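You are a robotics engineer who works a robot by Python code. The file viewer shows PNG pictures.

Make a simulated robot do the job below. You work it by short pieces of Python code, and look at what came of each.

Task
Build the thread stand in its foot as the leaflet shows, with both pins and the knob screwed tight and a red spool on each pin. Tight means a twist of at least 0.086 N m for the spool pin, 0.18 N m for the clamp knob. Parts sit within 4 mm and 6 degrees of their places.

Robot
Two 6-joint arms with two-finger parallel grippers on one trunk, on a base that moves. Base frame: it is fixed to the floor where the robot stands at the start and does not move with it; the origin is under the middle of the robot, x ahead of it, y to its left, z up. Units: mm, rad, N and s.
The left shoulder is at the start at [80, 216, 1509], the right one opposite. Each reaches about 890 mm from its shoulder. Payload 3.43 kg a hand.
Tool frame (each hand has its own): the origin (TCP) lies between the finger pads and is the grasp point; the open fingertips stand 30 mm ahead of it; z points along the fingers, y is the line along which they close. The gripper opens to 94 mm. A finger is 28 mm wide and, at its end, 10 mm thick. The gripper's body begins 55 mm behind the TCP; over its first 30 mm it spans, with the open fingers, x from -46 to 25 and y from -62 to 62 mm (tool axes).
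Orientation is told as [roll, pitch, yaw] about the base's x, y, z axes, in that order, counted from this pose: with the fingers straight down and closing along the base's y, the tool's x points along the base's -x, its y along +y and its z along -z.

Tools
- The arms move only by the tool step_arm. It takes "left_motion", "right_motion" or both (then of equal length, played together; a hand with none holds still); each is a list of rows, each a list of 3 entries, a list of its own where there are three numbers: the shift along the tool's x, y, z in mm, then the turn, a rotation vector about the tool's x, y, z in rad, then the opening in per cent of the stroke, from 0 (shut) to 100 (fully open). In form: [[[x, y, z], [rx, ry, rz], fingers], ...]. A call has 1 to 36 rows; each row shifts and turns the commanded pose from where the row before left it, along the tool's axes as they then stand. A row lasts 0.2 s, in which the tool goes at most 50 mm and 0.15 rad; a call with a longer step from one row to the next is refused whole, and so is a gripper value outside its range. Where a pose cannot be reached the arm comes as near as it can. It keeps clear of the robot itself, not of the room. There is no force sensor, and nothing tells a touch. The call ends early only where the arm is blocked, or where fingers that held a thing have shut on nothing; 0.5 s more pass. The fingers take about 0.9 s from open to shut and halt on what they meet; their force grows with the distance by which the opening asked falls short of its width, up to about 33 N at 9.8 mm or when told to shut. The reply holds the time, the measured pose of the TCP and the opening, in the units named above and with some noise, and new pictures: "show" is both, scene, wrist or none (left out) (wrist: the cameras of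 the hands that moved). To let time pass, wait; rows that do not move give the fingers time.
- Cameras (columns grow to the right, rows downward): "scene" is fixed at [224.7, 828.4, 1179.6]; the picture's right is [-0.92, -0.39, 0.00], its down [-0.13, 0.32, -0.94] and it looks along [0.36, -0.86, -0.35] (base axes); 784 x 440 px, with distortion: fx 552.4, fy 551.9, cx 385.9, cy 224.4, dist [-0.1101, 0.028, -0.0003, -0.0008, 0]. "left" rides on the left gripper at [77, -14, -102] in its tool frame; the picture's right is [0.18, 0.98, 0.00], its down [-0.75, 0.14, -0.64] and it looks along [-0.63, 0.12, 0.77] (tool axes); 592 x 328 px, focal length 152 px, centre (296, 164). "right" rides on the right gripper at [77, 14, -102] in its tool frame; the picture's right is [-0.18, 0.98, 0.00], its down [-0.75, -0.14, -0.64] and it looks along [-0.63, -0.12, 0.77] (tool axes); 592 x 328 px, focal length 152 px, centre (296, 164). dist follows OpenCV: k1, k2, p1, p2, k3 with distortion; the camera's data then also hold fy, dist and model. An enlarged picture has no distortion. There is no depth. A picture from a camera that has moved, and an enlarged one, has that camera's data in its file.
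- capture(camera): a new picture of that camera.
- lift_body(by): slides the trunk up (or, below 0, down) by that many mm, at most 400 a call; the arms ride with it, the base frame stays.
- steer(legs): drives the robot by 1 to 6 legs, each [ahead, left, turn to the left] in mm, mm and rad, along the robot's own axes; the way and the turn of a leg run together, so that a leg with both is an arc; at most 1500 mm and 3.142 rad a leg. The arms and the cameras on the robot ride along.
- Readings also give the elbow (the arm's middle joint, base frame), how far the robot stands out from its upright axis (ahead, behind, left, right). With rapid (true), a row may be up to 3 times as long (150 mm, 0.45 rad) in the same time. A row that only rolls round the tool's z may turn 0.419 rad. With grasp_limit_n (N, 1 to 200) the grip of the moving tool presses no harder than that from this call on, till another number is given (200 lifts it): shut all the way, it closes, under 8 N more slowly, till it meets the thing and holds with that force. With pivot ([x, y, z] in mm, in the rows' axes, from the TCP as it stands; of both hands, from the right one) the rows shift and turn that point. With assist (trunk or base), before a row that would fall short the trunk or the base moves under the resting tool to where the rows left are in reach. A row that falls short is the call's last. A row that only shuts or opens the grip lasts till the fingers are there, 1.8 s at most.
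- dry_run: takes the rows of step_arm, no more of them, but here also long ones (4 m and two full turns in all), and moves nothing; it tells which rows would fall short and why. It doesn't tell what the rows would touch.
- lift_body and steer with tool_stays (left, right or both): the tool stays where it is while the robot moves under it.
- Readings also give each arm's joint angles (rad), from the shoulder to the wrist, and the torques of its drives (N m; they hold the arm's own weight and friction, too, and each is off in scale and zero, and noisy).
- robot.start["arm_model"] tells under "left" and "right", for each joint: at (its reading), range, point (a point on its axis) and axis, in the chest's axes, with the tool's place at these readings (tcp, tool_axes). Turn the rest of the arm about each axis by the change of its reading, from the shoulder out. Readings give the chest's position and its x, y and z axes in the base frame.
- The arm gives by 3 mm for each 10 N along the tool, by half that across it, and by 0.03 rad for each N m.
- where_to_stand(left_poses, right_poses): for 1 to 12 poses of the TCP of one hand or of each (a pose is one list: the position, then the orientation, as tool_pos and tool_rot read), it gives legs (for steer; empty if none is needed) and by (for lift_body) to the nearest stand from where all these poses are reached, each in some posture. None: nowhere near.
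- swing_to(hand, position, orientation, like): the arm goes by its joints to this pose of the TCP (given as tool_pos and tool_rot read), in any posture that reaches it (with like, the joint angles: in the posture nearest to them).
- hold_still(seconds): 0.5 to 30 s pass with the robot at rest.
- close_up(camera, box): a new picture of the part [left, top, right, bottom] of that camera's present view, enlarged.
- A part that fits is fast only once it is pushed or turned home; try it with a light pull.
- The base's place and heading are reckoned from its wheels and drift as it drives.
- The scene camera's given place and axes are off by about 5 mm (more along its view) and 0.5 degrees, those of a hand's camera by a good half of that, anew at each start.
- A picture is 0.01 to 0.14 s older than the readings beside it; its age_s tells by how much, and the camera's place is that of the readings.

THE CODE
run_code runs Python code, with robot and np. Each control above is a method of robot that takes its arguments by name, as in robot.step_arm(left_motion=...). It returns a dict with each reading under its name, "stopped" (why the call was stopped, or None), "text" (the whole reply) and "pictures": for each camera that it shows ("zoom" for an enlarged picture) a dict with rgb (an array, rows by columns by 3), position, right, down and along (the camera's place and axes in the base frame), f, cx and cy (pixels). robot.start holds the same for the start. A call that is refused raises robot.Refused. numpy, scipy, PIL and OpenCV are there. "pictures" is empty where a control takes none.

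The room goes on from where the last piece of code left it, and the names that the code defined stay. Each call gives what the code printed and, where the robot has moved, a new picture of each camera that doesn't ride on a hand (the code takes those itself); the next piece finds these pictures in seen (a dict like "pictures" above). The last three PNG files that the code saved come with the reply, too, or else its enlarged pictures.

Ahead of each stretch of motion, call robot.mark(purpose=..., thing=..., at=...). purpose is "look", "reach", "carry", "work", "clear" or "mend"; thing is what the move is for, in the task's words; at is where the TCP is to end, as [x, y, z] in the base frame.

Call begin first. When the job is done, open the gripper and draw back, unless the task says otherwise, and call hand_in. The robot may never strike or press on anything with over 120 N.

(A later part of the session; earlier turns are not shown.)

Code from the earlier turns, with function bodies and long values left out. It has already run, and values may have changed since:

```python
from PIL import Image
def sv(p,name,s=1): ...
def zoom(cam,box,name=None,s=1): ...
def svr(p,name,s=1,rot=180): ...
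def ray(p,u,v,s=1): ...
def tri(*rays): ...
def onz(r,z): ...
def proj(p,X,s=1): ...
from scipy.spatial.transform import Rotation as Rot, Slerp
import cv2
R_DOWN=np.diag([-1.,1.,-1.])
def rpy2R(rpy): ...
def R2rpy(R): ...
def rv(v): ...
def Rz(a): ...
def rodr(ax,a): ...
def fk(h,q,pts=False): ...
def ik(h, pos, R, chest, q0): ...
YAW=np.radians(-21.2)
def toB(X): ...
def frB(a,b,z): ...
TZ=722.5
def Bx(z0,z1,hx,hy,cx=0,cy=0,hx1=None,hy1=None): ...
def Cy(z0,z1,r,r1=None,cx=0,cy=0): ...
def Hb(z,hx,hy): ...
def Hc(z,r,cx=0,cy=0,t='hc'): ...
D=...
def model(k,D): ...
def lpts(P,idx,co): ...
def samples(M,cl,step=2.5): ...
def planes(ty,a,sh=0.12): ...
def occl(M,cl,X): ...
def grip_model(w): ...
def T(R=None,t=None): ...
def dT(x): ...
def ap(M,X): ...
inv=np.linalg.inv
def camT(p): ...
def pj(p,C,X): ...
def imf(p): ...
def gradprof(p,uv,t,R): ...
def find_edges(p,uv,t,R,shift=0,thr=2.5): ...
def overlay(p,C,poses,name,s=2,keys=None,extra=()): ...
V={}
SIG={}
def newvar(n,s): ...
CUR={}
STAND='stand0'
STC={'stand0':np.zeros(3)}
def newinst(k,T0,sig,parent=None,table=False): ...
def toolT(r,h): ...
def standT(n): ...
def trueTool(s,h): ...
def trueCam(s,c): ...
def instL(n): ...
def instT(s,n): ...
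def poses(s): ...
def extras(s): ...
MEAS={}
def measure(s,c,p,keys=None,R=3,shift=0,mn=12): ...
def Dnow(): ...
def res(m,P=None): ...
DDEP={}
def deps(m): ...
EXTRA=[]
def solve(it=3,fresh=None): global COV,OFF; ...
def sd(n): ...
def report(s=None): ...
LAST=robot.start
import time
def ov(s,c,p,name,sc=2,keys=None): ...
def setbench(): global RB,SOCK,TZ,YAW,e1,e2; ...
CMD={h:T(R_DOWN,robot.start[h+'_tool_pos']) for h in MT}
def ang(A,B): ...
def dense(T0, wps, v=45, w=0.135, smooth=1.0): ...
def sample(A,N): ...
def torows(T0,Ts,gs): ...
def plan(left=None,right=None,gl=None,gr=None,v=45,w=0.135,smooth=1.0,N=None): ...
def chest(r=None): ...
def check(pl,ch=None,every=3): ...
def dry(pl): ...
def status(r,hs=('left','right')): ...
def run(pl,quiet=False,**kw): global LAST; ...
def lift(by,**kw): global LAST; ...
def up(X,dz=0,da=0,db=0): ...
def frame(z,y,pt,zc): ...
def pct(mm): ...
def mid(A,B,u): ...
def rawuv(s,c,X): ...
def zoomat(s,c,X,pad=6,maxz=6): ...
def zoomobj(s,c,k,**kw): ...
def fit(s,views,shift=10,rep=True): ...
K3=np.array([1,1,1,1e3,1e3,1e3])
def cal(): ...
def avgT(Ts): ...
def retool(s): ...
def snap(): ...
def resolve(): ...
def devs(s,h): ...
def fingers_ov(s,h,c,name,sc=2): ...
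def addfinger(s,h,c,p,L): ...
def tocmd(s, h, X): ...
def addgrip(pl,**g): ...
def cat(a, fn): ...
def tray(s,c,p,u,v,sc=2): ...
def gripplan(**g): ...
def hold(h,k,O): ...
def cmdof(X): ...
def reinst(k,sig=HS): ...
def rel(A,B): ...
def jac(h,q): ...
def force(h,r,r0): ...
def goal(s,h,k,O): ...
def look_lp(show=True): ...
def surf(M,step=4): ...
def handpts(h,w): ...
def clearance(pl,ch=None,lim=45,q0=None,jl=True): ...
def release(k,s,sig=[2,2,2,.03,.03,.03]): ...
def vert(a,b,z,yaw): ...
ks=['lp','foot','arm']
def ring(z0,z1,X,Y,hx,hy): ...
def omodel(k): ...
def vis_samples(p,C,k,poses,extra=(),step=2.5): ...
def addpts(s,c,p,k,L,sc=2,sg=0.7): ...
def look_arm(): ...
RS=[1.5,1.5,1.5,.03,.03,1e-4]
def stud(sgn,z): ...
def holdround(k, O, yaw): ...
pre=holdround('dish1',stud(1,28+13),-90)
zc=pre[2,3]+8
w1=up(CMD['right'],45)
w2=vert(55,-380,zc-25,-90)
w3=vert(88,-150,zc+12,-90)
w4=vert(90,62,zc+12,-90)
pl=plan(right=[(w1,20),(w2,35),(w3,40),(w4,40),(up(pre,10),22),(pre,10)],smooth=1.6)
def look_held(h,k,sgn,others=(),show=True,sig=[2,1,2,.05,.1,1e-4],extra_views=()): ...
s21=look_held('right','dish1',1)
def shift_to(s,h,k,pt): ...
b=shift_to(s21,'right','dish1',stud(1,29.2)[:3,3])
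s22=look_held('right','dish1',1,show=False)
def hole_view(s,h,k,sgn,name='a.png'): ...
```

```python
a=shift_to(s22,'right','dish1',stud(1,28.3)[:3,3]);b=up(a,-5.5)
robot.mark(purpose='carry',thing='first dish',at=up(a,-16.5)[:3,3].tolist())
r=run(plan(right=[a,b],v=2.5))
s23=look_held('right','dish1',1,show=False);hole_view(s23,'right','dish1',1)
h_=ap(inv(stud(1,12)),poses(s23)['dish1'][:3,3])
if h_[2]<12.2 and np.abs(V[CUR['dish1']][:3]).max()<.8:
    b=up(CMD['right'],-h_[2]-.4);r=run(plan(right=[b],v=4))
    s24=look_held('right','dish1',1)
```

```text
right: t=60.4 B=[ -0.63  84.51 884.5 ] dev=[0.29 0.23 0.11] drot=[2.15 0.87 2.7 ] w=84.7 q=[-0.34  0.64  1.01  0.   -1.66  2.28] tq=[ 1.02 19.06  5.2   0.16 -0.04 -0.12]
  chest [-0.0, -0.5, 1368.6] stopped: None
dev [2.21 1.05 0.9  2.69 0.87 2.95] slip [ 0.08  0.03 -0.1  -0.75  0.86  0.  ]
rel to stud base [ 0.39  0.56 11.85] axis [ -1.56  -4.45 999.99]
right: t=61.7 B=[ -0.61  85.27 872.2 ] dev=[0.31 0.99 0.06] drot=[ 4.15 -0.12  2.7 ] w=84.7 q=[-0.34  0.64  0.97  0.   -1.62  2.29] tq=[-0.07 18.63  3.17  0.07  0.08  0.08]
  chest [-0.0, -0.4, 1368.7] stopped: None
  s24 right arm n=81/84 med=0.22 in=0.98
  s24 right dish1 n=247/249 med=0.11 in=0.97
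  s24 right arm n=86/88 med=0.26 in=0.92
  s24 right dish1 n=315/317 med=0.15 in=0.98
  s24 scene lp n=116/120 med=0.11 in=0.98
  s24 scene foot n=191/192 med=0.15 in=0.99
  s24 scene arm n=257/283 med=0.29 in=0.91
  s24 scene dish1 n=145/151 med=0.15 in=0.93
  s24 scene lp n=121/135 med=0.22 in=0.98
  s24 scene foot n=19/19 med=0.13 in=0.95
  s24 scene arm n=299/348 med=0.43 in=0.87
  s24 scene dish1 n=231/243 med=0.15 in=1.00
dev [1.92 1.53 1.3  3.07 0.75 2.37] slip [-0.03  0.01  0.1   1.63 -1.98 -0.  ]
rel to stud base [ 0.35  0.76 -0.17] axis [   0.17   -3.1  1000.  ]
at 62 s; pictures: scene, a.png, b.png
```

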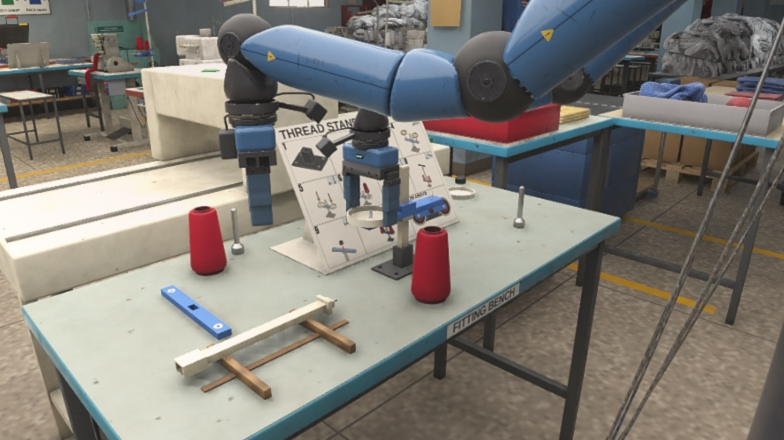

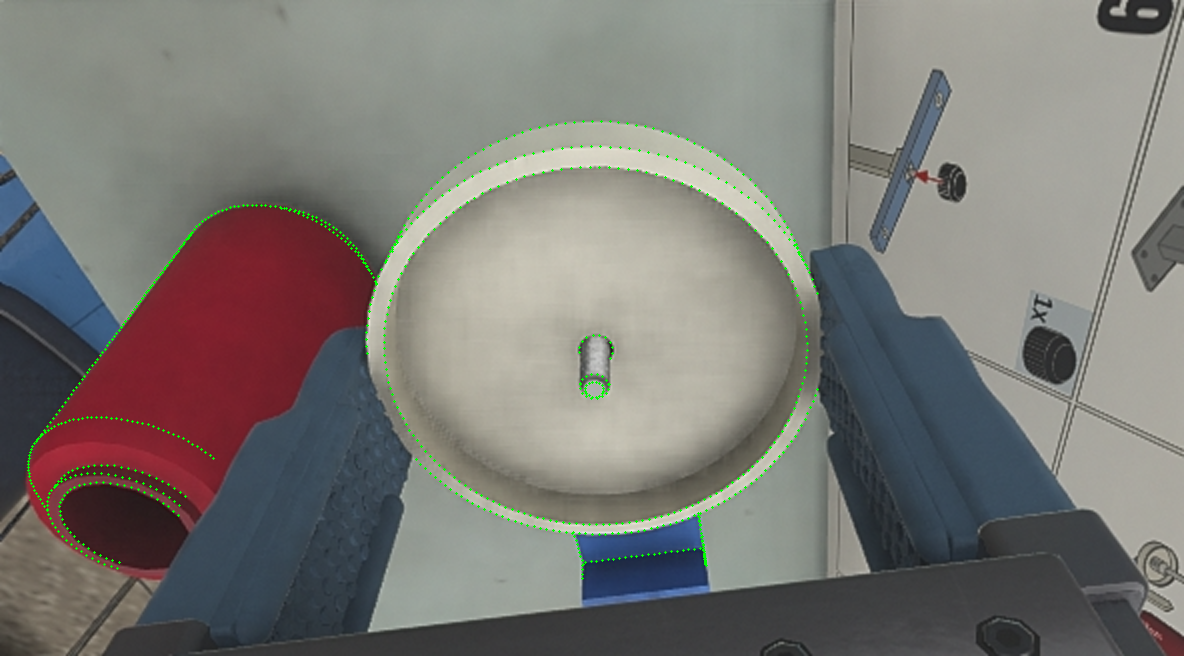

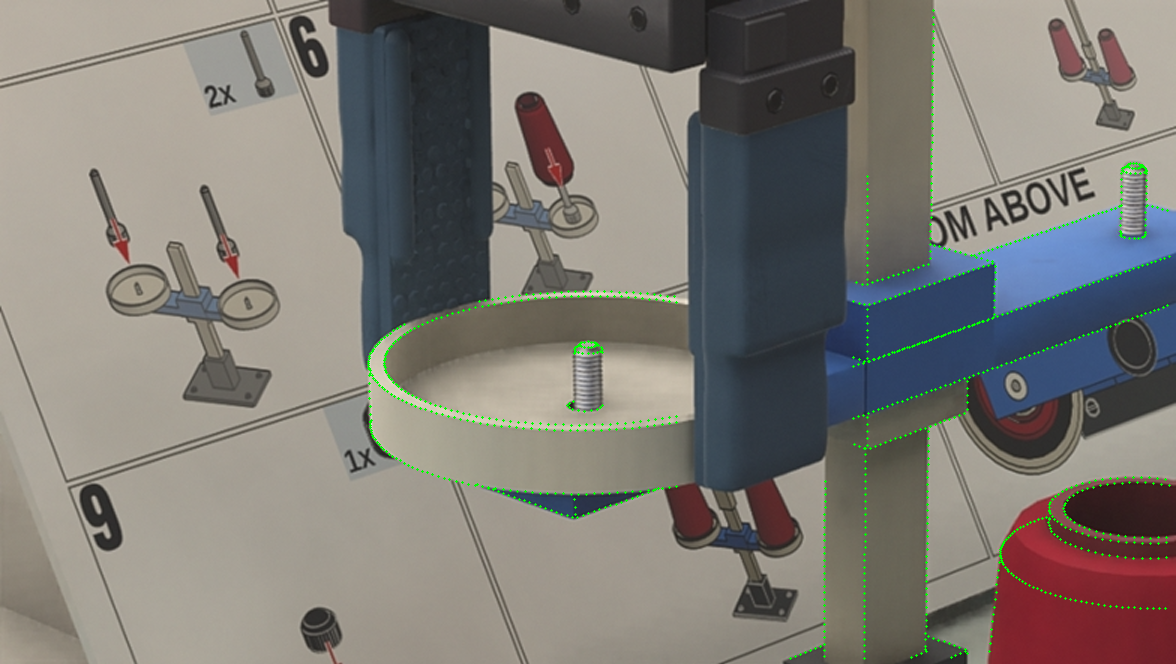

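```python
PS=[1,1,.7,.03,.03,1e-4]
newinst('dish1',poses(s24)['dish1'],PS);reinst('arm',[.5,.5,.2,.01,.01,.02]);reinst('lp',[.3,.3,.2,.01,.01,.02])
chA=[*frB(-382,-115,0)[:2],1368.6,YAW]
BA=T(Rz(YAW),[chA[0],chA[1],0])
P=poses(s24)
for k,h,z,yw,sh in(('dish2','right',TZ+31,-90,1368),('pinL','left',TZ+105,170,1310),('pinR','right',TZ+105,150,1310),('knob','right',TZ+33,90,1190),('spool2','left',TZ+105,90,1290)):
    b=toB(P[k][:3,3]);X=vert(b[0],b[1],z,yw);print(k,b,ik(h,X[:3,3],X[:3,:3],[chA[0],chA[1],sh,YAW],[0,.5,0,1,0,-1.5,np.radians(yw)*(1 if h=='left' else -1)]))
for h,b,z,sh in(('right',-85,905,1368),('right',-85,985,1500),('left',85,985,1500),('left',85,1050,1508),('left',-85,1050,1508),('right',-85,1050,1508)):
    X=vert(0,b,z,0);print(h,b,z,ik(h,X[:3,3],X[:3,:3],[chA[0],chA[1],sh,YAW],[0,.5,0,1,0,-1.5,0]))
eR=inv(BA)@vert(120,-470,880,-90);eL=inv(BA)@vert(255,285,940,170)
p1=gripplan(right=100);c=CMD['right']
p2=lambda:plan(right=[(up(c,30),15),(up(c,112),30),up(c,112,5,-150),eR],left=[eL],gl=pct(34),smooth=1.6)
pl=cat(p1,p2);clearance(pl);dry(pl)
th=YAW;Vm=np.array([[np.sin(th),-(1-np.cos(th))],[1-np.cos(th),np.sin(th)]])/th;leg=[*np.linalg.solve(Vm,chA[:2]),th];print(leg)
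def arc(leg,u):
    th=leg[2]*u+1e-9;Vm=np.array([[np.sin(th),-(1-np.cos(th))],[1-np.cos(th),np.sin(th)]])/th;return T(Rz(th),[*(Vm@leg[:2]*u),0])
for u in(.2,.4,.6,.8,1):
    B=arc(np.array(leg),u);clearance({'left':([B@eL],[36]),'right':([B@eR],[100])},[B[0,3],B[1,3],1368.6,YAW*u],lim=80,q0={'left':[0,.5,0,1,0,-1.5,2.5]},jl=False)
```

```text
dish2 [ 209.63 -461.56  719.79] (array([ 0.25,  0.62,  0.  ,  0.62,  0.  , -1.24,  1.32]), np.float64(1.6122996471818545e-13))
pinL [298.19 191.51 719.86] (array([ 0.15,  0.84,  0.  ,  0.64, -0.  , -1.48,  2.82]), np.float64(2.630900466899649e-13))
pinR [ -44.98 -359.99  719.82] (array([ 0.11, -0.24,  0.  ,  2.18,  0.  , -1.94, -2.73]), np.float64(1.9990181695326064e-13))
knob [ 284.5  -566.02  719.91] (array([ 0.38,  0.95,  0.  ,  0.57,  0.  , -1.52, -1.95]), np.float64(4.819113617218291e-13))
spool2 [264.24 277.68 719.86] (array([ 0.3 ,  0.75,  0.  ,  0.87, -0.  , -1.62,  1.27]), np.float64(8.506725959999334e-12))
right -85 905 (array([-0.68,  0.13,  0.  ,  1.86,  0.  , -1.99,  0.68]), np.float64(1.8783577990213802e-13))
right -85 985 (array([-0.68,  0.1 ,  0.  ,  1.73,  0.  , -1.83,  0.68]), np.float64(8.86337594683435e-11))
left 85 985 (array([-0.05, -0.14,  0.  ,  1.99, -0.  , -1.86,  0.05]), np.float64(1.0666929179858159e-13))
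left 85 1050 (array([-0.05, -0.11,  0.  ,  2.13, -0.  , -2.01,  0.05]), np.float64(7.283123280823421))
left -85 1050 (array([-0.55,  0.04,  0.  ,  1.98,  0.  , -2.01,  0.55]), np.float64(4.823009438696967))
right -85 1050 (array([-0.68,  0.14,  0.  ,  1.87,  0.  , -2.01,  0.68]), np.float64(0.0704768742650496))
left 21 rows ikerr 0.0 qmin [ 0.02  0.7   1.03 -0.   -1.79  0.65] qmax [ 0.32  0.73  1.09 -0.   -1.76  2.65] qend [ 0.32  0.73  1.03 -0.   -1.76  2.65]
right 21 rows ikerr 20.9 qmin [-0.35  0.26  0.97 -0.   -2.01  1.25] qmax [ 0.32  0.65  1.68  0.   -1.62  2.29] qend [ 0.32  0.26  1.6   0.   -1.86  1.25]
r.fingers-dish1 3@0; r.body-lp 29@0; r.fingers-arm 30@0; r.fingers-spool1 38@0; L.cam-cam 72@4
right hand would fall short: row 11, 12, 13 (row 11: joint 5 at its end (1 is at the shoulder); short by 29.0 mm and 0.0 rad; another posture of the arm reaches the last pose; with assist the robot looks for a place from which the rows are in reach)
[np.float64(194.88768950691724), np.float64(-37.10328236827806), np.float64(-0.3719113593889947)]
r.fingers-leaflet 41@0; r.fingers-pinR 54@0; r.body-leaflet 77@0
r.fingers-leaflet 35@0; r.fingers-pinR 61@0; r.body-leaflet 66@0
r.fingers-leaflet 69@0; r.body-leaflet 74@0; r.fingers-pinR 78@0

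l.fingers-spool2 63@0
at 62 s; pictures: scene
```

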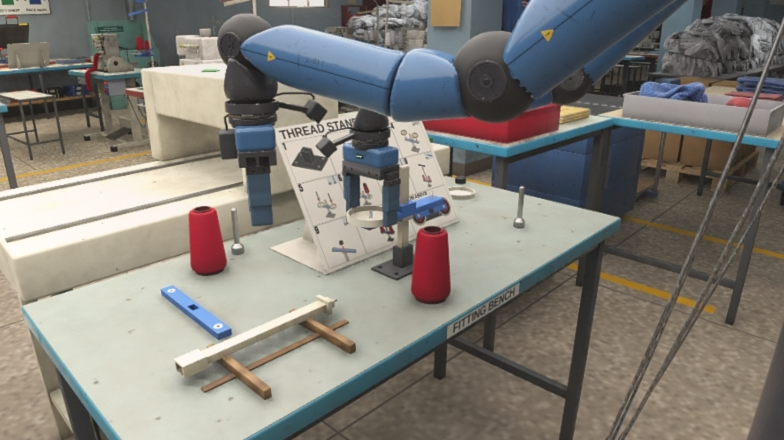

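```python
p2=lambda:plan(right=[(up(c,25),12),(up(c,48),20),up(c,48,0,-170),eR],left=[eL],gl=pct(34),smooth=1.6)
pl=cat(p1,p2);clearance(pl);r=dry(pl)
if 'short' not in r['text']:
    robot.mark(purpose='clear',thing='first dish',at=eR[:3,3].tolist())
    r=run(p1,quiet=True);r=run(p2())
    s25=snap();kk=ks+['dish1']
    v=[('scene',zoomobj(s25,'scene',kk),kk),('scene',zoomat(s25,'scene',ap(stud(0,30),[[0,0,0]])),kk),('right',zoomobj(s25,'right','pinR')),('left',zoomobj(s25,'left','up'))]
    fit(s25,v,8);print(ap(inv(stud(1,12)),instL(CUR['dish1'])[:3,3]));ov(s25,'scene',v[0][1],'a.png',1.5)
```

```text
left 21 rows ikerr 0.0 qmin [ 0.02  0.7   1.03 -0.   -1.79  0.65] qmax [ 0.32  0.73  1.09 -0.   -1.76  2.65] qend [ 0.32  0.73  1.03 -0.   -1.76  2.65]
right 21 rows ikerr 0.0 qmin [-0.35  0.26  0.97 -0.   -1.94  1.25] qmax [ 0.32  0.64  1.63  0.   -1.62  2.29] qend [ 0.32  0.26  1.6   0.   -1.86  1.25]
r.fingers-dish1 3@2; r.body-lp 29@0; r.fingers-arm 30@0; r.fingers-spool1 38@0; r.fingers-lp 38@10; L.cam-cam 73@4
every row is in reach
left: t=66.6 B=[-131.7   489.03  940.5 ] dev=[-0.54 -0.53  0.5 ] drot=[-4.51 -2.95  2.94] w=34.0 q=[ 0.32  0.72  1.04  0.01 -1.76  2.65] tq=[ 1.51 20.57  9.09 -0.18  0.06 -0.13]
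right: t=66.6 B=[  17.78 -262.64  879.9 ] dev=[ 0.34  0.24 -0.1 ] drot=[ 0.  -0.   0.8] w=93.6 q=[ 0.32  0.26  1.6   0.   -1.86  1.25] tq=[ 0.45 12.25  4.09  0.16  0.01 -0.06]
  chest [-0.2, -0.5, 1368.6] stopped: None
  s25 scene lp n=168/179 med=0.14 in=0.99
  s25 scene foot n=187/189 med=0.15 in=1.00
  s25 scene arm n=295/321 med=0.31 in=0.86
  s25 scene dish1 n=220/239 med=0.20 in=1.00
  s25 scene lp n=219/234 med=0.20 in=0.98
  s25 scene arm n=403/450 med=0.38 in=0.91
  s25 scene dish1 n=360/390 med=0.11 in=0.99
  s25 right pinR n=108/111 med=0.19 in=0.82
  s25 left up n=405/412 med=0.29 in=0.96
  s25 left guide n=21/21 med=0.11 in=1.00
[-0.16  1.01 -0.13]
at 67 s; pictures: scene, a.png
```

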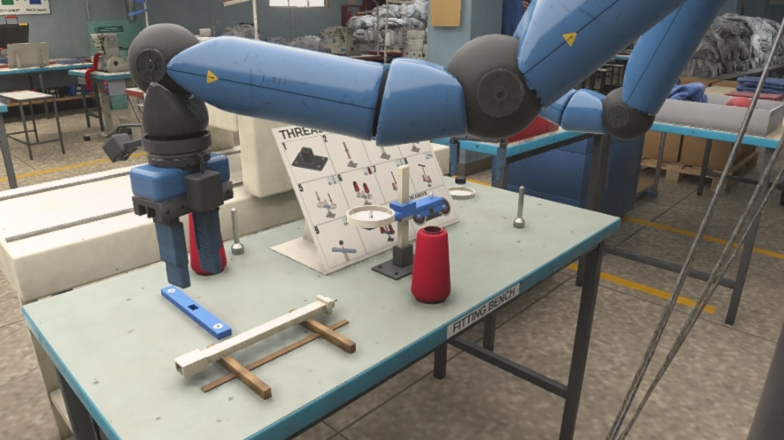

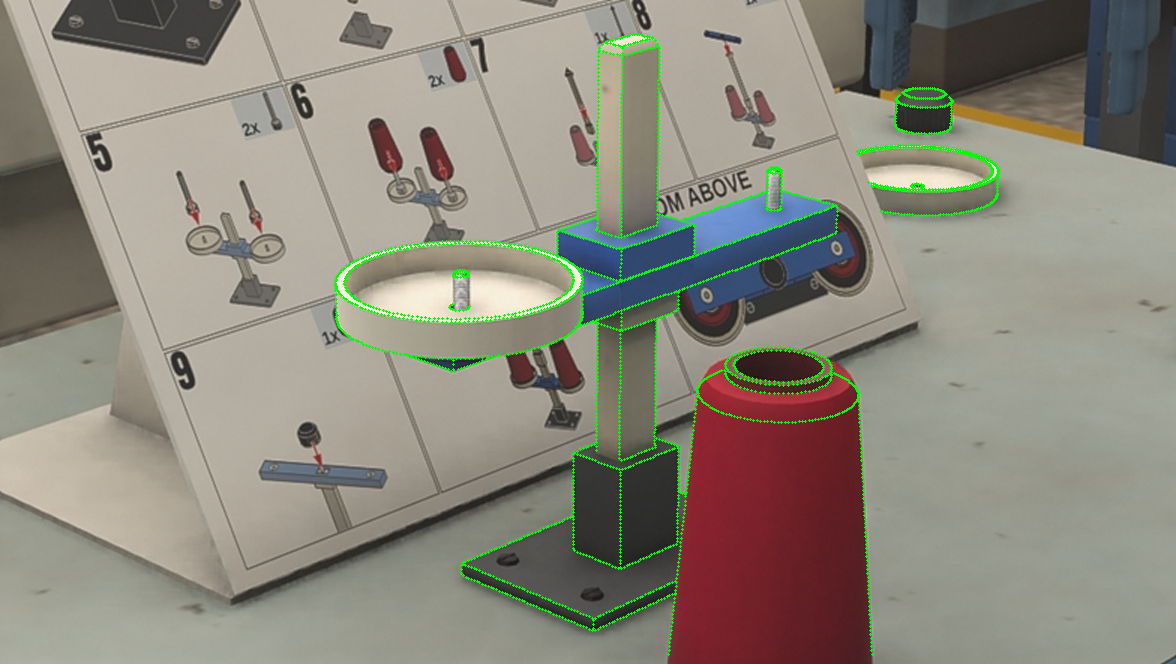

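```python
def BT(r): c=chest(r);return T(Rz(c[3]),[c[0],c[1],0])
def drive(legs,**kw):
    global LAST,STAND
    B0=BT(LAST);r=robot.steer(legs=[[float(x) for x in l] for l in legs],**kw);LAST=r
    for h in CMD:
        if kw.get('tool_stays') not in(h,'both'):CMD[h]=BT(r)@inv(B0)@CMD[h]
    old=standT(STAND);STAND=f'stand{len(STC)}';STC[STAND]=BT(r)[:3,3].copy();newvar(STAND,[15,15,.5,.001,.001,.03])
    V[STAND][:3]=ap(old,STC[STAND])-STC[STAND];V[STAND][3:]=Rot.from_matrix(old[:3,:3]).as_rotvec()
    status(r);print(r['robot x, y, heading'],toB(r['chest position']),chest(r)[3]-YAW);return r
robot.mark(purpose='reach',thing='second dish',at=frB(120,-470,880).tolist())
r=drive([leg])
s26=snap()
v=[('right',zoomobj(s26,'right','dish2',pad=15),['dish2']),('right',zoomobj(s26,'right','pinR',pad=15),['pinR']),('right',zoomobj(s26,'right','knob',pad=15),['knob']),('left',zoomobj(s26,'left','guide',pad=15),['guide']),('left',zoomobj(s26,'left','pinL',pad=15),['pinL'])]
ov(s26,'right',v[0][1],'a.png',1);ov(s26,'left',v[3][1],'b.png',1)
```

```text
left: t=69.3 B=[249.36 296.12 940.7 ] dev=[-1.24 -0.79  0.7 ] drot=[-2.29 -1.66 -0.26] w=34.0 q=[ 0.32  0.72  1.04  0.01 -1.76  2.65] tq=[ 1.95 20.43  8.73  0.03  0.25 -0.14]
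right: t=69.3 B=[ 128.01 -459.65  879.9 ] dev=[-0.53  0.64 -0.1 ] drot=[ 0.02 -1.    1.6 ] w=93.6 q=[ 0.32  0.26  1.6   0.   -1.86  1.25] tq=[ 0.34 11.97  4.8   0.23  0.04  0.01]
  chest [186.0, -72.4, 1369.0] stopped: None
[186.4, -70.8, -0.355] [-379.65 -114.43 1369.  ] 0.017108457804696164
at 69 s; pictures: scene, a.png, b.png
```

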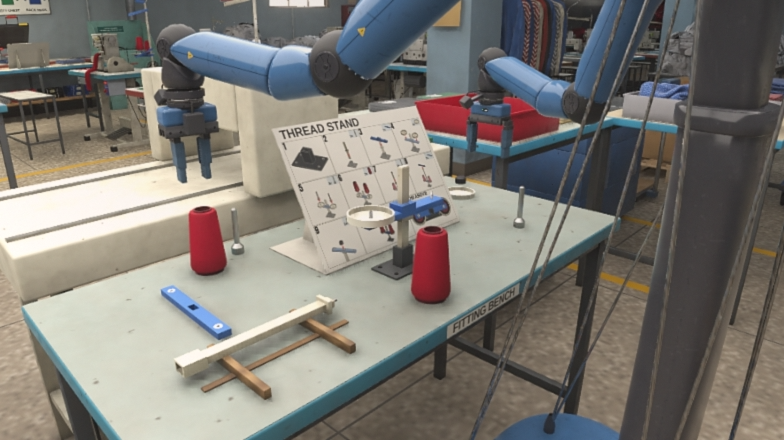

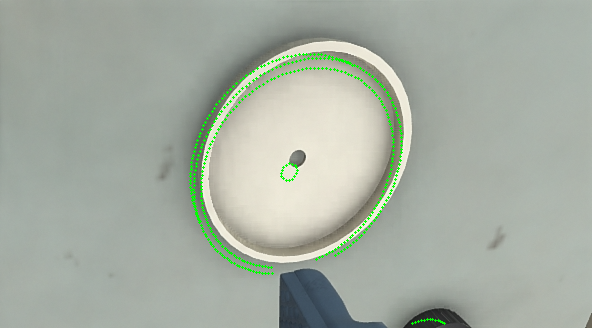

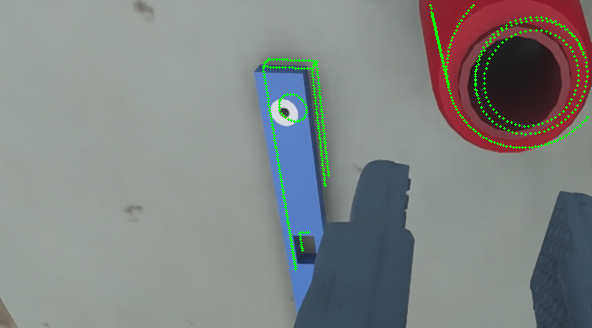

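```python
f1=addpts(s26,'right',v[0][1],'dish2',[([0,0,3],297,158)],1,2)
Gd=instL(CUR['guide']);sg=1 if toB(ap(Gd,[0,85,12]))[0]>120 else -1
f2=addpts(s26,'left',v[3][1],'guide',[([0,sg*85,12],284,112)],1,2)
solve(5);print(f1(),f2());del EXTRA[-2:]
fit(s26,v,6);cal();print(devs(s26,'left'),devs(s26,'right'))
d2=toB(instL(CUR['dish2'])[:3,3]);g=tocmd(s26,'right',vert(d2[0],d2[1],TZ+31,-90))
pl=plan(right=[up(g,70),(up(g,28),20)],smooth=1.6);clearance(pl);r=dry(pl)
ov(s26,'right',v[0][1],'a.png',1)
```

```text
[0.02 0.12] [-0.14  0.02]
  s26 right dish2 n=219/233 med=0.09 in=0.97
  s26 right pinR n=181/197 med=0.21 in=0.92
  s26 right knob n=101/101 med=0.15 in=0.89
  s26 left guide n=138/138 med=0.11 in=0.99
  s26 left pinL n=223/233 med=0.16 in=0.94
scene [ 3.29  1.03 -1.47 -1.02 -3.1   1.17] [0.39 0.19 0.4  0.15 0.35 0.17]
left [-4.21 -2.94  2.77 -1.8   3.31  3.3 ] [0.13 0.14 0.17 0.52 0.55 0.49]
right [ 1.66 -2.89 -0.06  2.34 -1.16 -2.  ] [0.12 0.14 0.15 0.46 0.44 0.46]
tz [-2.65] [0.08]
stand1 [-1.12 -0.44  0.08 -0.94 -0.14 -7.58] [0.66 0.71 0.37 0.6  0.6  0.71]
[-1.26 -0.44  0.45 -4.07 -2.26 -0.87] [-0.04  0.85  0.59  0.23 -0.99 -0.73]
right 7 rows ikerr 0.0 qmin [ 0.27  0.28  0.82  0.   -1.84  1.26] qmax [ 0.31  0.55  1.56  0.   -1.38  1.31] qend [ 0.27  0.55  0.82  0.   -1.38  1.31]
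r.fingers-dish2 16@6; r.fingers-table 28@6
every row is in reach
at 69 s; pictures: scene, a.png
```

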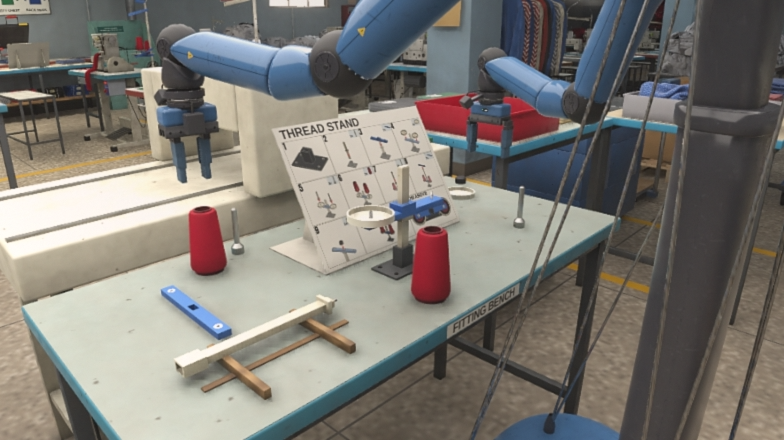

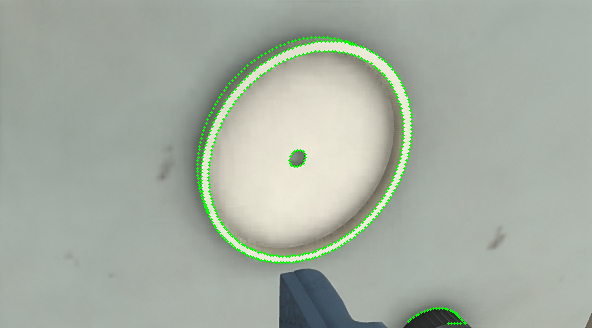

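```python
robot.mark(purpose='reach',thing='second dish',at=g[:3,3].tolist())
r=run(pl);s27=snap()
fit(s27,[('right',zoomobj(s27,'right','dish2')),('right',zoomobj(s27,'right','knob'))],8);print(devs(s27,'right'))
d2=toB(instL(CUR['dish2'])[:3,3]);g=tocmd(s27,'right',vert(d2[0],d2[1],TZ+31.2,-90))
r=run(plan(right=[g],v=8));s28=snap()
v=[('right',zoomobj(s28,'right','dish2',pad=20)),('right',zoomobj(s28,'right','knob')),('scene',zoomobj(s28,'scene','dish2'),['dish2','knob'])]
fit(s28,v,8);e=rel(trueTool(s28,'right'),instL(CUR['dish2']))[:3];print(devs(s28,'right'),e)
if abs(e[0])<1.5 and abs(e[1])<1.5 and e[2]<32.7:
    r=run(gripplan(right=pct(82)))
    newinst('dish2',T(R_DOWN,[0,0,e[2]]),RS,'right');s29=snap()
    v=[('right',zoomobj(s29,'right','dish2',pad=20)),('right',zoomobj(s29,'right','knob')),('scene',zoomobj(s29,'scene','dish2'),['dish2','knob'])]
    fit(s29,v,8);print(V[CUR['dish2']]*K3);ov(s29,'right',v[0][1],'a.png',1)
```

```text
right: t=71.0 B=[ 214.73 -457.16  776.6 ] dev=[ 1.2   0.57 -1.08] drot=[-0.6   0.53  1.4 ] w=93.6 q=[ 0.26  0.55  0.82  0.   -1.38  1.32] tq=[ 1.3  16.29  3.99  0.12  0.01 -0.11]
  chest [187.6, -73.2, 1368.6] stopped: None
  s27 right dish2 n=352/353 med=0.13 in=0.99
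[ 1.82  1.08 -0.53 -0.96  1.39  1.53]
right: t=72.3 B=[ 212.19 -458.91  750.8 ] dev=[ 0.36 -0.59 -0.56] drot=[-1.41  3.14  3.58] w=93.6 q=[ 0.27  0.59  0.66  0.   -1.26  1.31] tq=[ 0.67 17.01  4.38  0.19  0.05 -0.16]
  chest [187.7, -73.2, 1368.6] stopped: None
  s28 right dish2 n=286/288 med=0.11 in=0.99
  s28 scene dish2 n=123/127 med=0.26 in=0.85
  s28 scene knob n=94/103 med=0.30 in=0.91
[ 1.34 -0.27  0.12 -1.89  4.07  2.86] [ 1.05  0.45 32.  ]
right: t=73.1 B=[ 211.93 -458.79  750.4 ] dev=[ 0.1  -0.47 -0.96] drot=[-1.41  3.14  3.58] w=85.1 q=[ 0.27  0.59  0.66  0.   -1.26  1.31] tq=[ 0.45 16.22  3.8   0.18 -0.1  -0.08]
  chest [187.7, -73.2, 1368.6] stopped: None
  s29 right dish2 n=271/274 med=0.10 in=0.99
  s29 scene dish2 n=111/116 med=0.23 in=0.82
  s29 scene knob n=93/103 med=0.18 in=0.92
[ 1.13 -0.23 -0.23 -3.52 -0.03  0.  ]
at 73 s; pictures: scene, a.png
```

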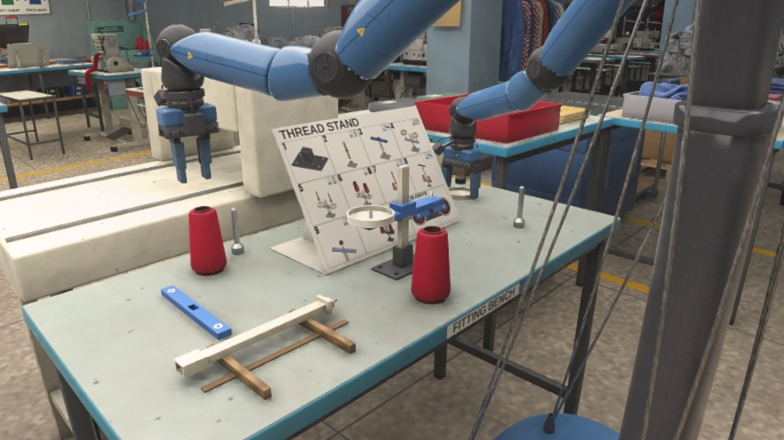

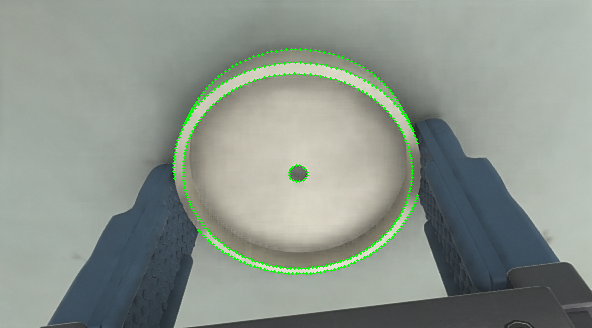

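```python
def cv(a,b,z,yaw): return cmdof(vert(a,b,z,yaw))
pre=cmdof(up(holdround('dish2',stud(-1,28+7),-90),0,-1.2,-.8));zc=pre[2,3]
w1=up(CMD['right'],35)
pl=plan(right=[(w1,20),(cv(62,-405,835,-90),40),(cv(52,-270,862,-90),40),(cv(25,-150,zc+2,-90),35),(pre,18)],smooth=1.6);clearance(pl);r=dry(pl)
```

```text
right 20 rows ikerr 0.0 qmin [-0.68  0.    0.71  0.   -1.98  1.31] qmax [ 0.27  0.57  1.92  0.   -1.29  2.26] qend [-0.68  0.11  1.86  0.   -1.98  2.26]
r.dish2-table 4@0; r.fingers-table 5@0; r.dish2-arm 7@19; r.fingers-leaflet 25@9; r.fingers-arm 30@16; r.dish2-lp 33@19; r.dish2-leaflet 33@9; r.cam-leaflet 41@4
every row is in reach
at 73 s; pictures: scene
```

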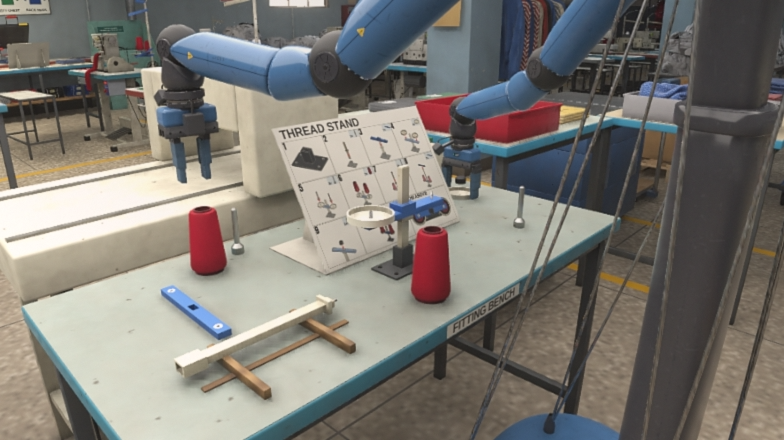

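```python
robot.mark(purpose='carry',thing='second dish',at=pre[:3,3].tolist())
r=run(pl)
s30=look_held('right','dish2',-1,['dish1'])
```

```text
right: t=77.6 B=[  0.34 -83.64 898.4 ] dev=[-0.09  0.13  0.78] drot=[ 3.04 -3.1   2.3 ] w=85.1 q=[-0.67  0.11  1.86  0.   -1.97  2.25] tq=[ 0.8   9.6   3.6   0.19  0.08 -0.1 ]
  chest [187.5, -73.1, 1368.6] stopped: None
  s30 right arm n=25/25 med=0.11 in=1.00
  s30 right dish2 n=244/257 med=0.09 in=0.97
  s30 right lp n=70/70 med=0.11 in=0.89
  s30 right foot n=32/32 med=0.08 in=1.00
  s30 right arm n=99/99 med=0.09 in=0.99
  s30 right dish2 n=207/215 med=0.10 in=0.97
  s30 scene lp n=176/179 med=0.11 in=0.98
  s30 scene foot n=186/189 med=0.16 in=0.99
  s30 scene arm n=248/281 med=0.22 in=0.92
  s30 scene dish2 n=161/167 med=0.25 in=0.76
  s30 scene dish1 n=236/239 med=0.15 in=0.97
  s30 scene lp n=194/205 med=0.14 in=0.99
  s30 scene arm n=331/382 med=0.31 in=0.92
  s30 scene dish2 n=211/240 med=0.10 in=0.98
  s30 scene dish1 n=189/198 med=0.16 in=0.99
dev [ 0.4   0.14  0.4   2.66 -1.84  1.51] slip [-0.01  0.01  0.04 -0.4   1.02 -0.  ]
rel to stud base [-0.77 -1.09 23.13] axis [  -1.26   -2.7  1000.  ]
at 78 s; pictures: scene, a.png, b.png
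```

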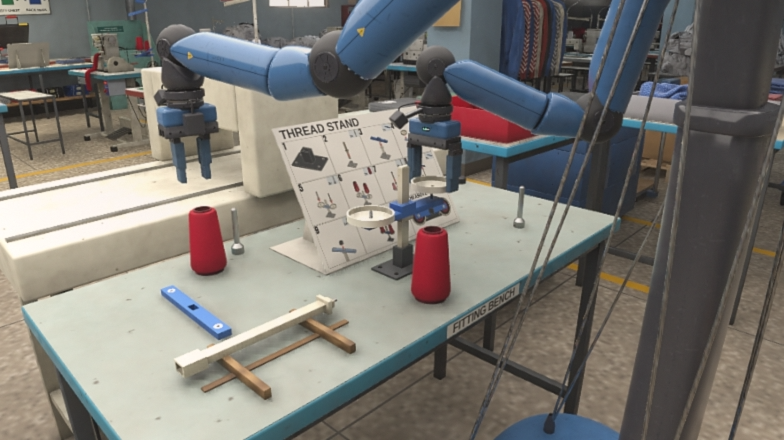

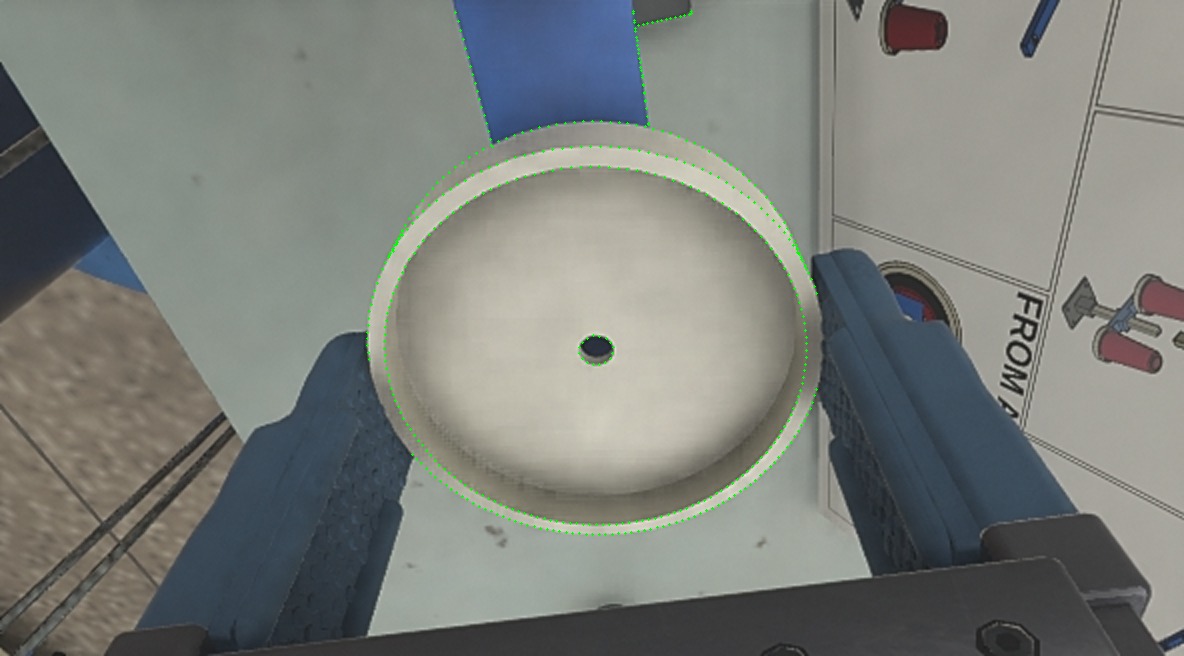

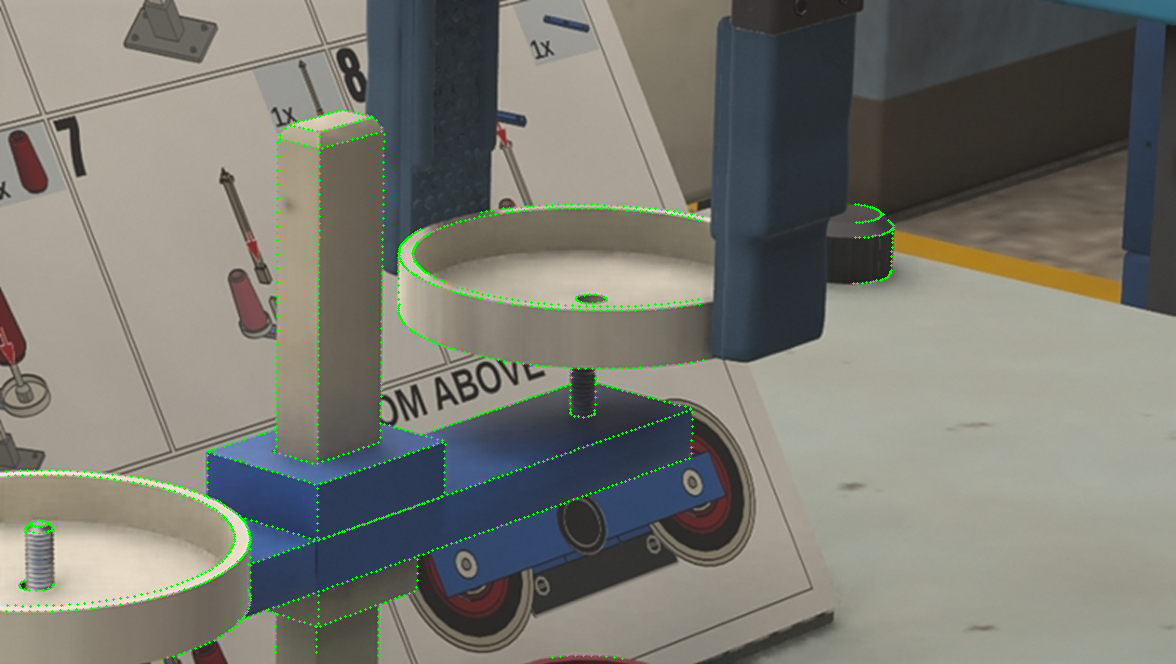

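```python
b=shift_to(s30,'right','dish2',stud(-1,29)[:3,3])
robot.mark(purpose='carry',thing='second dish',at=up(b,-17)[:3,3].tolist())
r=run(plan(right=[b],v=4))
s=look_held('right','dish2',-1,['dish1'],show=False)
h_=ap(inv(stud(-1,12)),poses(s)['dish2'][:3,3])
a=mid(CMD['right'],shift_to(s,'right','dish2',stud(-1,28.3)[:3,3]),.6);b=up(a,-5.5)
r=run(plan(right=[a,b],v=2.5))
s=look_held('right','dish2',-1,['dish1'],show=False);hole_view(s,'right','dish2',-1)
h_=ap(inv(stud(-1,12)),poses(s)['dish2'][:3,3])
if h_[2]<12.5 and np.abs(V[CUR['dish2']][:3]).max()<.8:
    b=up(CMD['right'],-h_[2]-.4);r=run(plan(right=[b],v=4))
    s33=look_held('right','dish2',-1,['dish1'])
```

```text
right: t=78.7 B=[  2.99 -84.11 890.5 ] dev=[ 1.81 -1.42 -0.99] drot=[ 3.04 -3.1   2.3 ] w=85.1 q=[-0.67  0.11  1.84  0.   -1.95  2.25] tq=[ 1.48  9.15  4.94  0.09  0.14 -0.13]
  chest [187.7, -73.0, 1368.6] stopped: None
dev [ 1.38 -0.04  0.24  2.2  -1.51  3.04] slip [ 0.12  0.04 -0.13 -0.51  0.49  0.  ]
rel to stud base [ 0.78  0.15 17.02] axis [ -2.05  -2.45 999.99]
right: t=79.7 B=[  1.86 -83.69 885.2 ] dev=[ 1.14 -0.91 -0.36] drot=[ 3.04 -3.1   2.3 ] w=85.1 q=[-0.68  0.11  1.83  0.   -1.94  2.25] tq=[ 1.71  9.52  3.62  0.12  0.08 -0.1 ]
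  chest [187.7, -73.0, 1368.6] stopped: None
dev [ 0.78 -0.45  0.34  2.72 -2.28  1.94] slip [-0.06 -0.06  0.07 -0.   -0.16  0.  ]
rel to stud base [-0.39 -0.35 11.16] axis [ -2.87  -2.71 999.99]
right: t=81.0 B=[  1.41 -82.25 874.  ] dev=[0.69 0.53 0.  ] drot=[ 3.04 -3.1   2.3 ] w=85.1 q=[-0.68  0.1   1.8   0.   -1.9   2.25] tq=[ 0.47  9.41  3.95  0.1   0.03 -0.09]
  chest [187.6, -73.0, 1368.6] stopped: None
  s33 right arm n=78/78 med=0.26 in=0.95
  s33 right dish2 n=229/239 med=0.12 in=0.98
  s33 right lp n=62/62 med=0.26 in=0.85
  s33 right foot n=31/31 med=0.12 in=1.00
  s33 right arm n=136/136 med=0.12 in=0.99
  s33 right dish2 n=194/199 med=0.11 in=0.97
  s33 scene lp n=173/179 med=0.46 in=0.83
  s33 scene foot n=186/189 med=0.14 in=0.99
  s33 scene arm n=225/251 med=0.47 in=0.77
  s33 scene dish2 n=148/148 med=0.26 in=0.76
  s33 scene dish1 n=239/239 med=0.79 in=0.65
  s33 scene lp n=196/205 med=0.98 in=0.51
  s33 scene arm n=273/321 med=0.49 in=0.78
  s33 scene dish2 n=195/215 med=0.16 in=0.98
  s33 scene dish1 n=190/198 med=1.07 in=0.40
dev [ 0.91  0.46  0.49  0.9  -1.4   0.63] slip [-0.07 -0.05  0.16  0.19  2.95 -0.  ]
rel to stud base [-0.3   0.48 -0.48] axis [ -0.53  -3.46 999.99]
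at 81 s; pictures: scene, a.png, b.png
```

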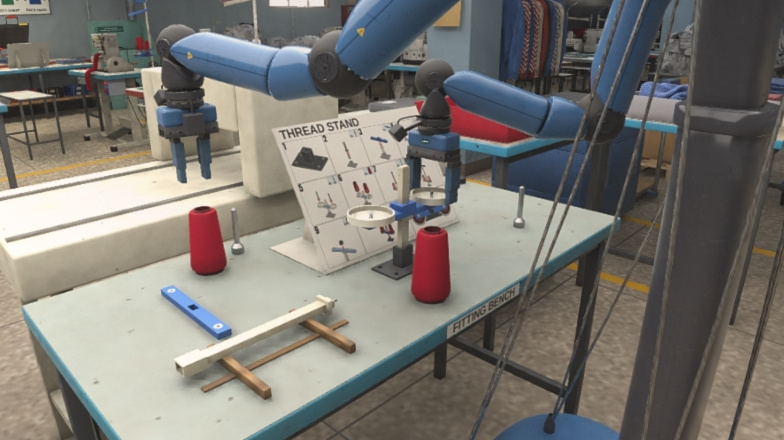

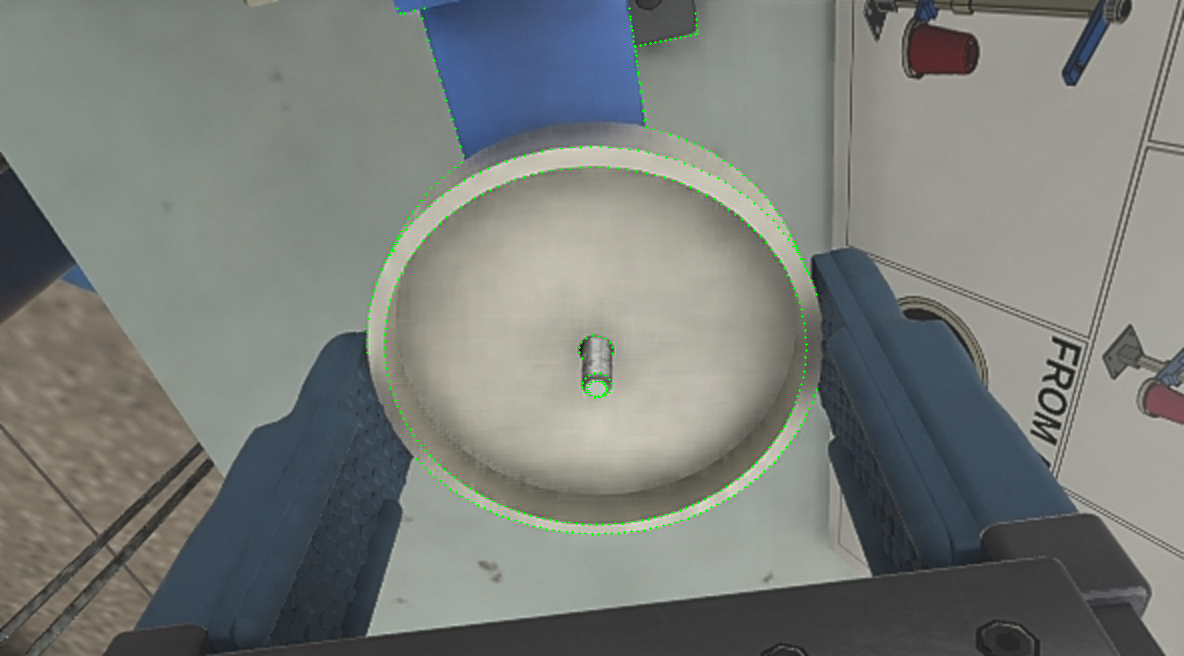

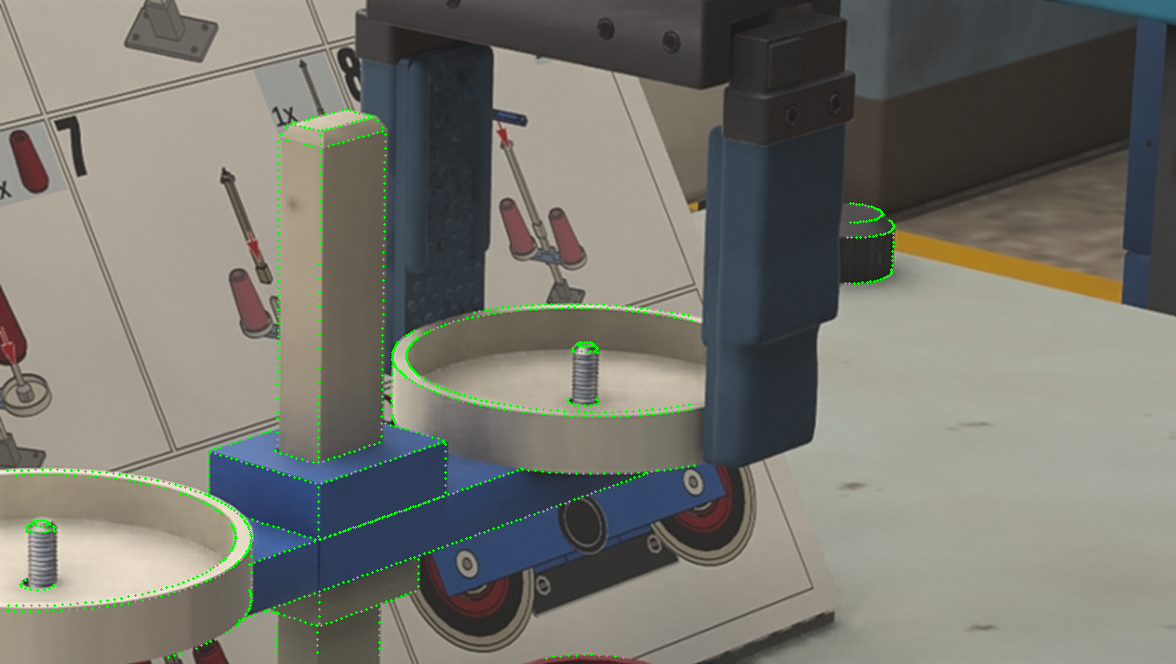

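```python
for key in [k for k,m in MEAS.items() if m['s'] is s33 and m['k'] in('lp','arm','dish1')]:MEAS.pop(key)
t0=time.time();solve(4);print(time.time()-t0,len(V),len(MEAS))
# fold the old measurements into one prior, to keep later fits quick
PRIOR=None
def fold():
    global PRIOR
    keep=['scene','left','right','tz','dims',STAND]+[n for n in CUR.values() if n in OFF]
    idx=np.concatenate([OFF[n]+np.arange(len(V[n])) for n in keep]);C=COV[np.ix_(idx,idx)];s_=np.sqrt(np.diag(C))
    PRIOR=(keep,np.concatenate([V[n] for n in keep]),inv(C/s_[:,None]/s_[None])/s_[:,None]/s_[None]);MEAS.clear();EXTRA.clear()
def solve(it=3):
    global COV,OFF
    act=list(PRIOR[0])
    for n in [n for m in MEAS.values() for n in deps(m)]+[n for vs,_ in EXTRA for n in vs]+list(CUR.values())+[STAND]:
        if n not in act:act.append(n)
    OFF={};o=0
    for n in act:OFF[n]=o;o+=len(V[n])
    k0=len(PRIOR[1])
    for _ in range(it):
        sg=np.concatenate([SIG[n] for n in act]);x=np.concatenate([V[n] for n in act])
        H=np.diag(1/sg**2);g=x/sg**2;H[:k0,:k0]=PRIOR[2];g[:k0]=PRIOR[2]@(x[:k0]-PRIOR[1]);Dn=Dnow();PP={}
        for m in MEAS.values():
            if m['k'] not in PP:PP[m['k']]=np.array([a[1] for a in model(m['k'],Dn)],float)
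            P=PP[m['k']];r=res(m,P)
            if 'J' not in m:
                cols=[];J=[]
                for n,js in [(n,range(len(V[n]))) for n in deps(m)]+[('dims',DDEP[m['k']])]:
                    for j in js:
                        e=1e-5;V[n][j]+=e;J.append((res(m,None if n=='dims' else P)-r)/e);V[n][j]-=e;cols.append((n,j))
                m['J']=np.array(J).T;m['cols']=cols
            J=m['J'];cols=[OFF[n]+j for n,j in m['cols']]
            w=1/(1+(r/0.7)**2)/0.7**2*min(1,40/len(r))*(0.1 if m['k'][:3]=='spo' else 1)
            H[np.ix_(cols,cols)]+=J.T@(J*w[:,None]);g[cols]+=J.T@(w*r)
        for vs,fn in EXTRA:
            r=fn();cols=[];J=[]
            for n in vs:
                for j in range(len(V[n])):
                    V[n][j]+=1e-5;J.append((fn()-r)/1e-5);V[n][j]-=1e-5;cols.append(OFF[n]+j)
            J=np.array(J).T;H[np.ix_(cols,cols)]+=J.T@J;g[cols]+=J.T@r
        s_=1/np.sqrt(np.diag(H));Hs=H*s_[:,None]*s_[None];dx=-s_*np.linalg.solve(Hs,g*s_)
        for n in act:V[n]+=dx[OFF[n]:OFF[n]+len(V[n])]
    COV=inv(Hs)*s_[:,None]*s_[None];D.update(Dnow())
fold()
def loosen(extra=()):
    reinst('lp',[.3,.3,.2,.01,.01,.02]);reinst('arm',[1,1,.3,.015,.015,.02])
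    for k in('dish1','dish2')+tuple(extra):reinst(k,[1.2,1.2,1,.02,.02,1e-4 if k not in('up','guide') else .03])
newinst('dish2',poses(s33)['dish2'],PS);loosen()
pL=toB(instL(CUR['pinL'])[:3,3]);pRr=toB(instL(CUR['pinR'])[:3,3])
gL=tocmd(s26,'left',vert(pL[0],pL[1],TZ+100,170))
c=CMD['right'];eR=cv(90,-440,915,10)
p1=gripplan(right=100);p2=lambda:plan(right=[(up(c,22),10),(cv(20,-190,897,-75),30),(cv(60,-330,895,-35),40),eR],left=[up(gL,55+42)],gr=100,smooth=1.6)
pl=cat(p1,p2);clearance(pl);r=dry(pl)
ch=chest();ch[2]-=55
clearance({'left':([up(gL,42),up(gL,20),gL],[36]*3),'right':([up(eR,-55)]*3,[100]*3)},ch,lim=60)
```

```text
0.4260432720184326 124 326
left 21 rows ikerr 0.0 qmin [ 0.14  0.72  0.79 -0.01 -1.76  2.65] qmax [ 0.32  0.82  1.04 -0.   -1.61  2.82] qend [ 0.14  0.82  0.79 -0.01 -1.61  2.82]
right 21 rows ikerr 0.6 qmin [-0.68  0.    1.8   0.   -2.01 -0.45] qmax [ 0.29  0.18  1.98  0.   -1.9   2.26] qend [ 0.29  0.18  1.83  0.   -2.01 -0.45]
r.fingers-dish2 3@2; l.body-leaflet 24@20; r.fingers-arm 30@0; r.cam-lp 41@0
every row is in reach
left 3 rows ikerr 0.0 qmin [ 0.14  0.82  0.57 -0.01 -1.61  2.82] qmax [ 0.14  0.86  0.79 -0.01 -1.43  2.82] qend [ 0.14  0.86  0.57 -0.01 -1.43  2.82]
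right 3 rows ikerr 0.6 qmin [ 0.29  0.18  1.83  0.   -2.01 -0.45] qmax [ 0.29  0.18  1.83  0.   -2.01 -0.45] qend [ 0.29  0.18  1.83  0.   -2.01 -0.45]
l.fingers-pinL 8@2; l.fore-leaflet 26@2; l.fingers-spool2 26@2; l.body-leaflet 27@0; l.body-spool2 29@2; l.body-pinL 54@2; l.fingers-machine 55@2
at 81 s; pictures: scene
```

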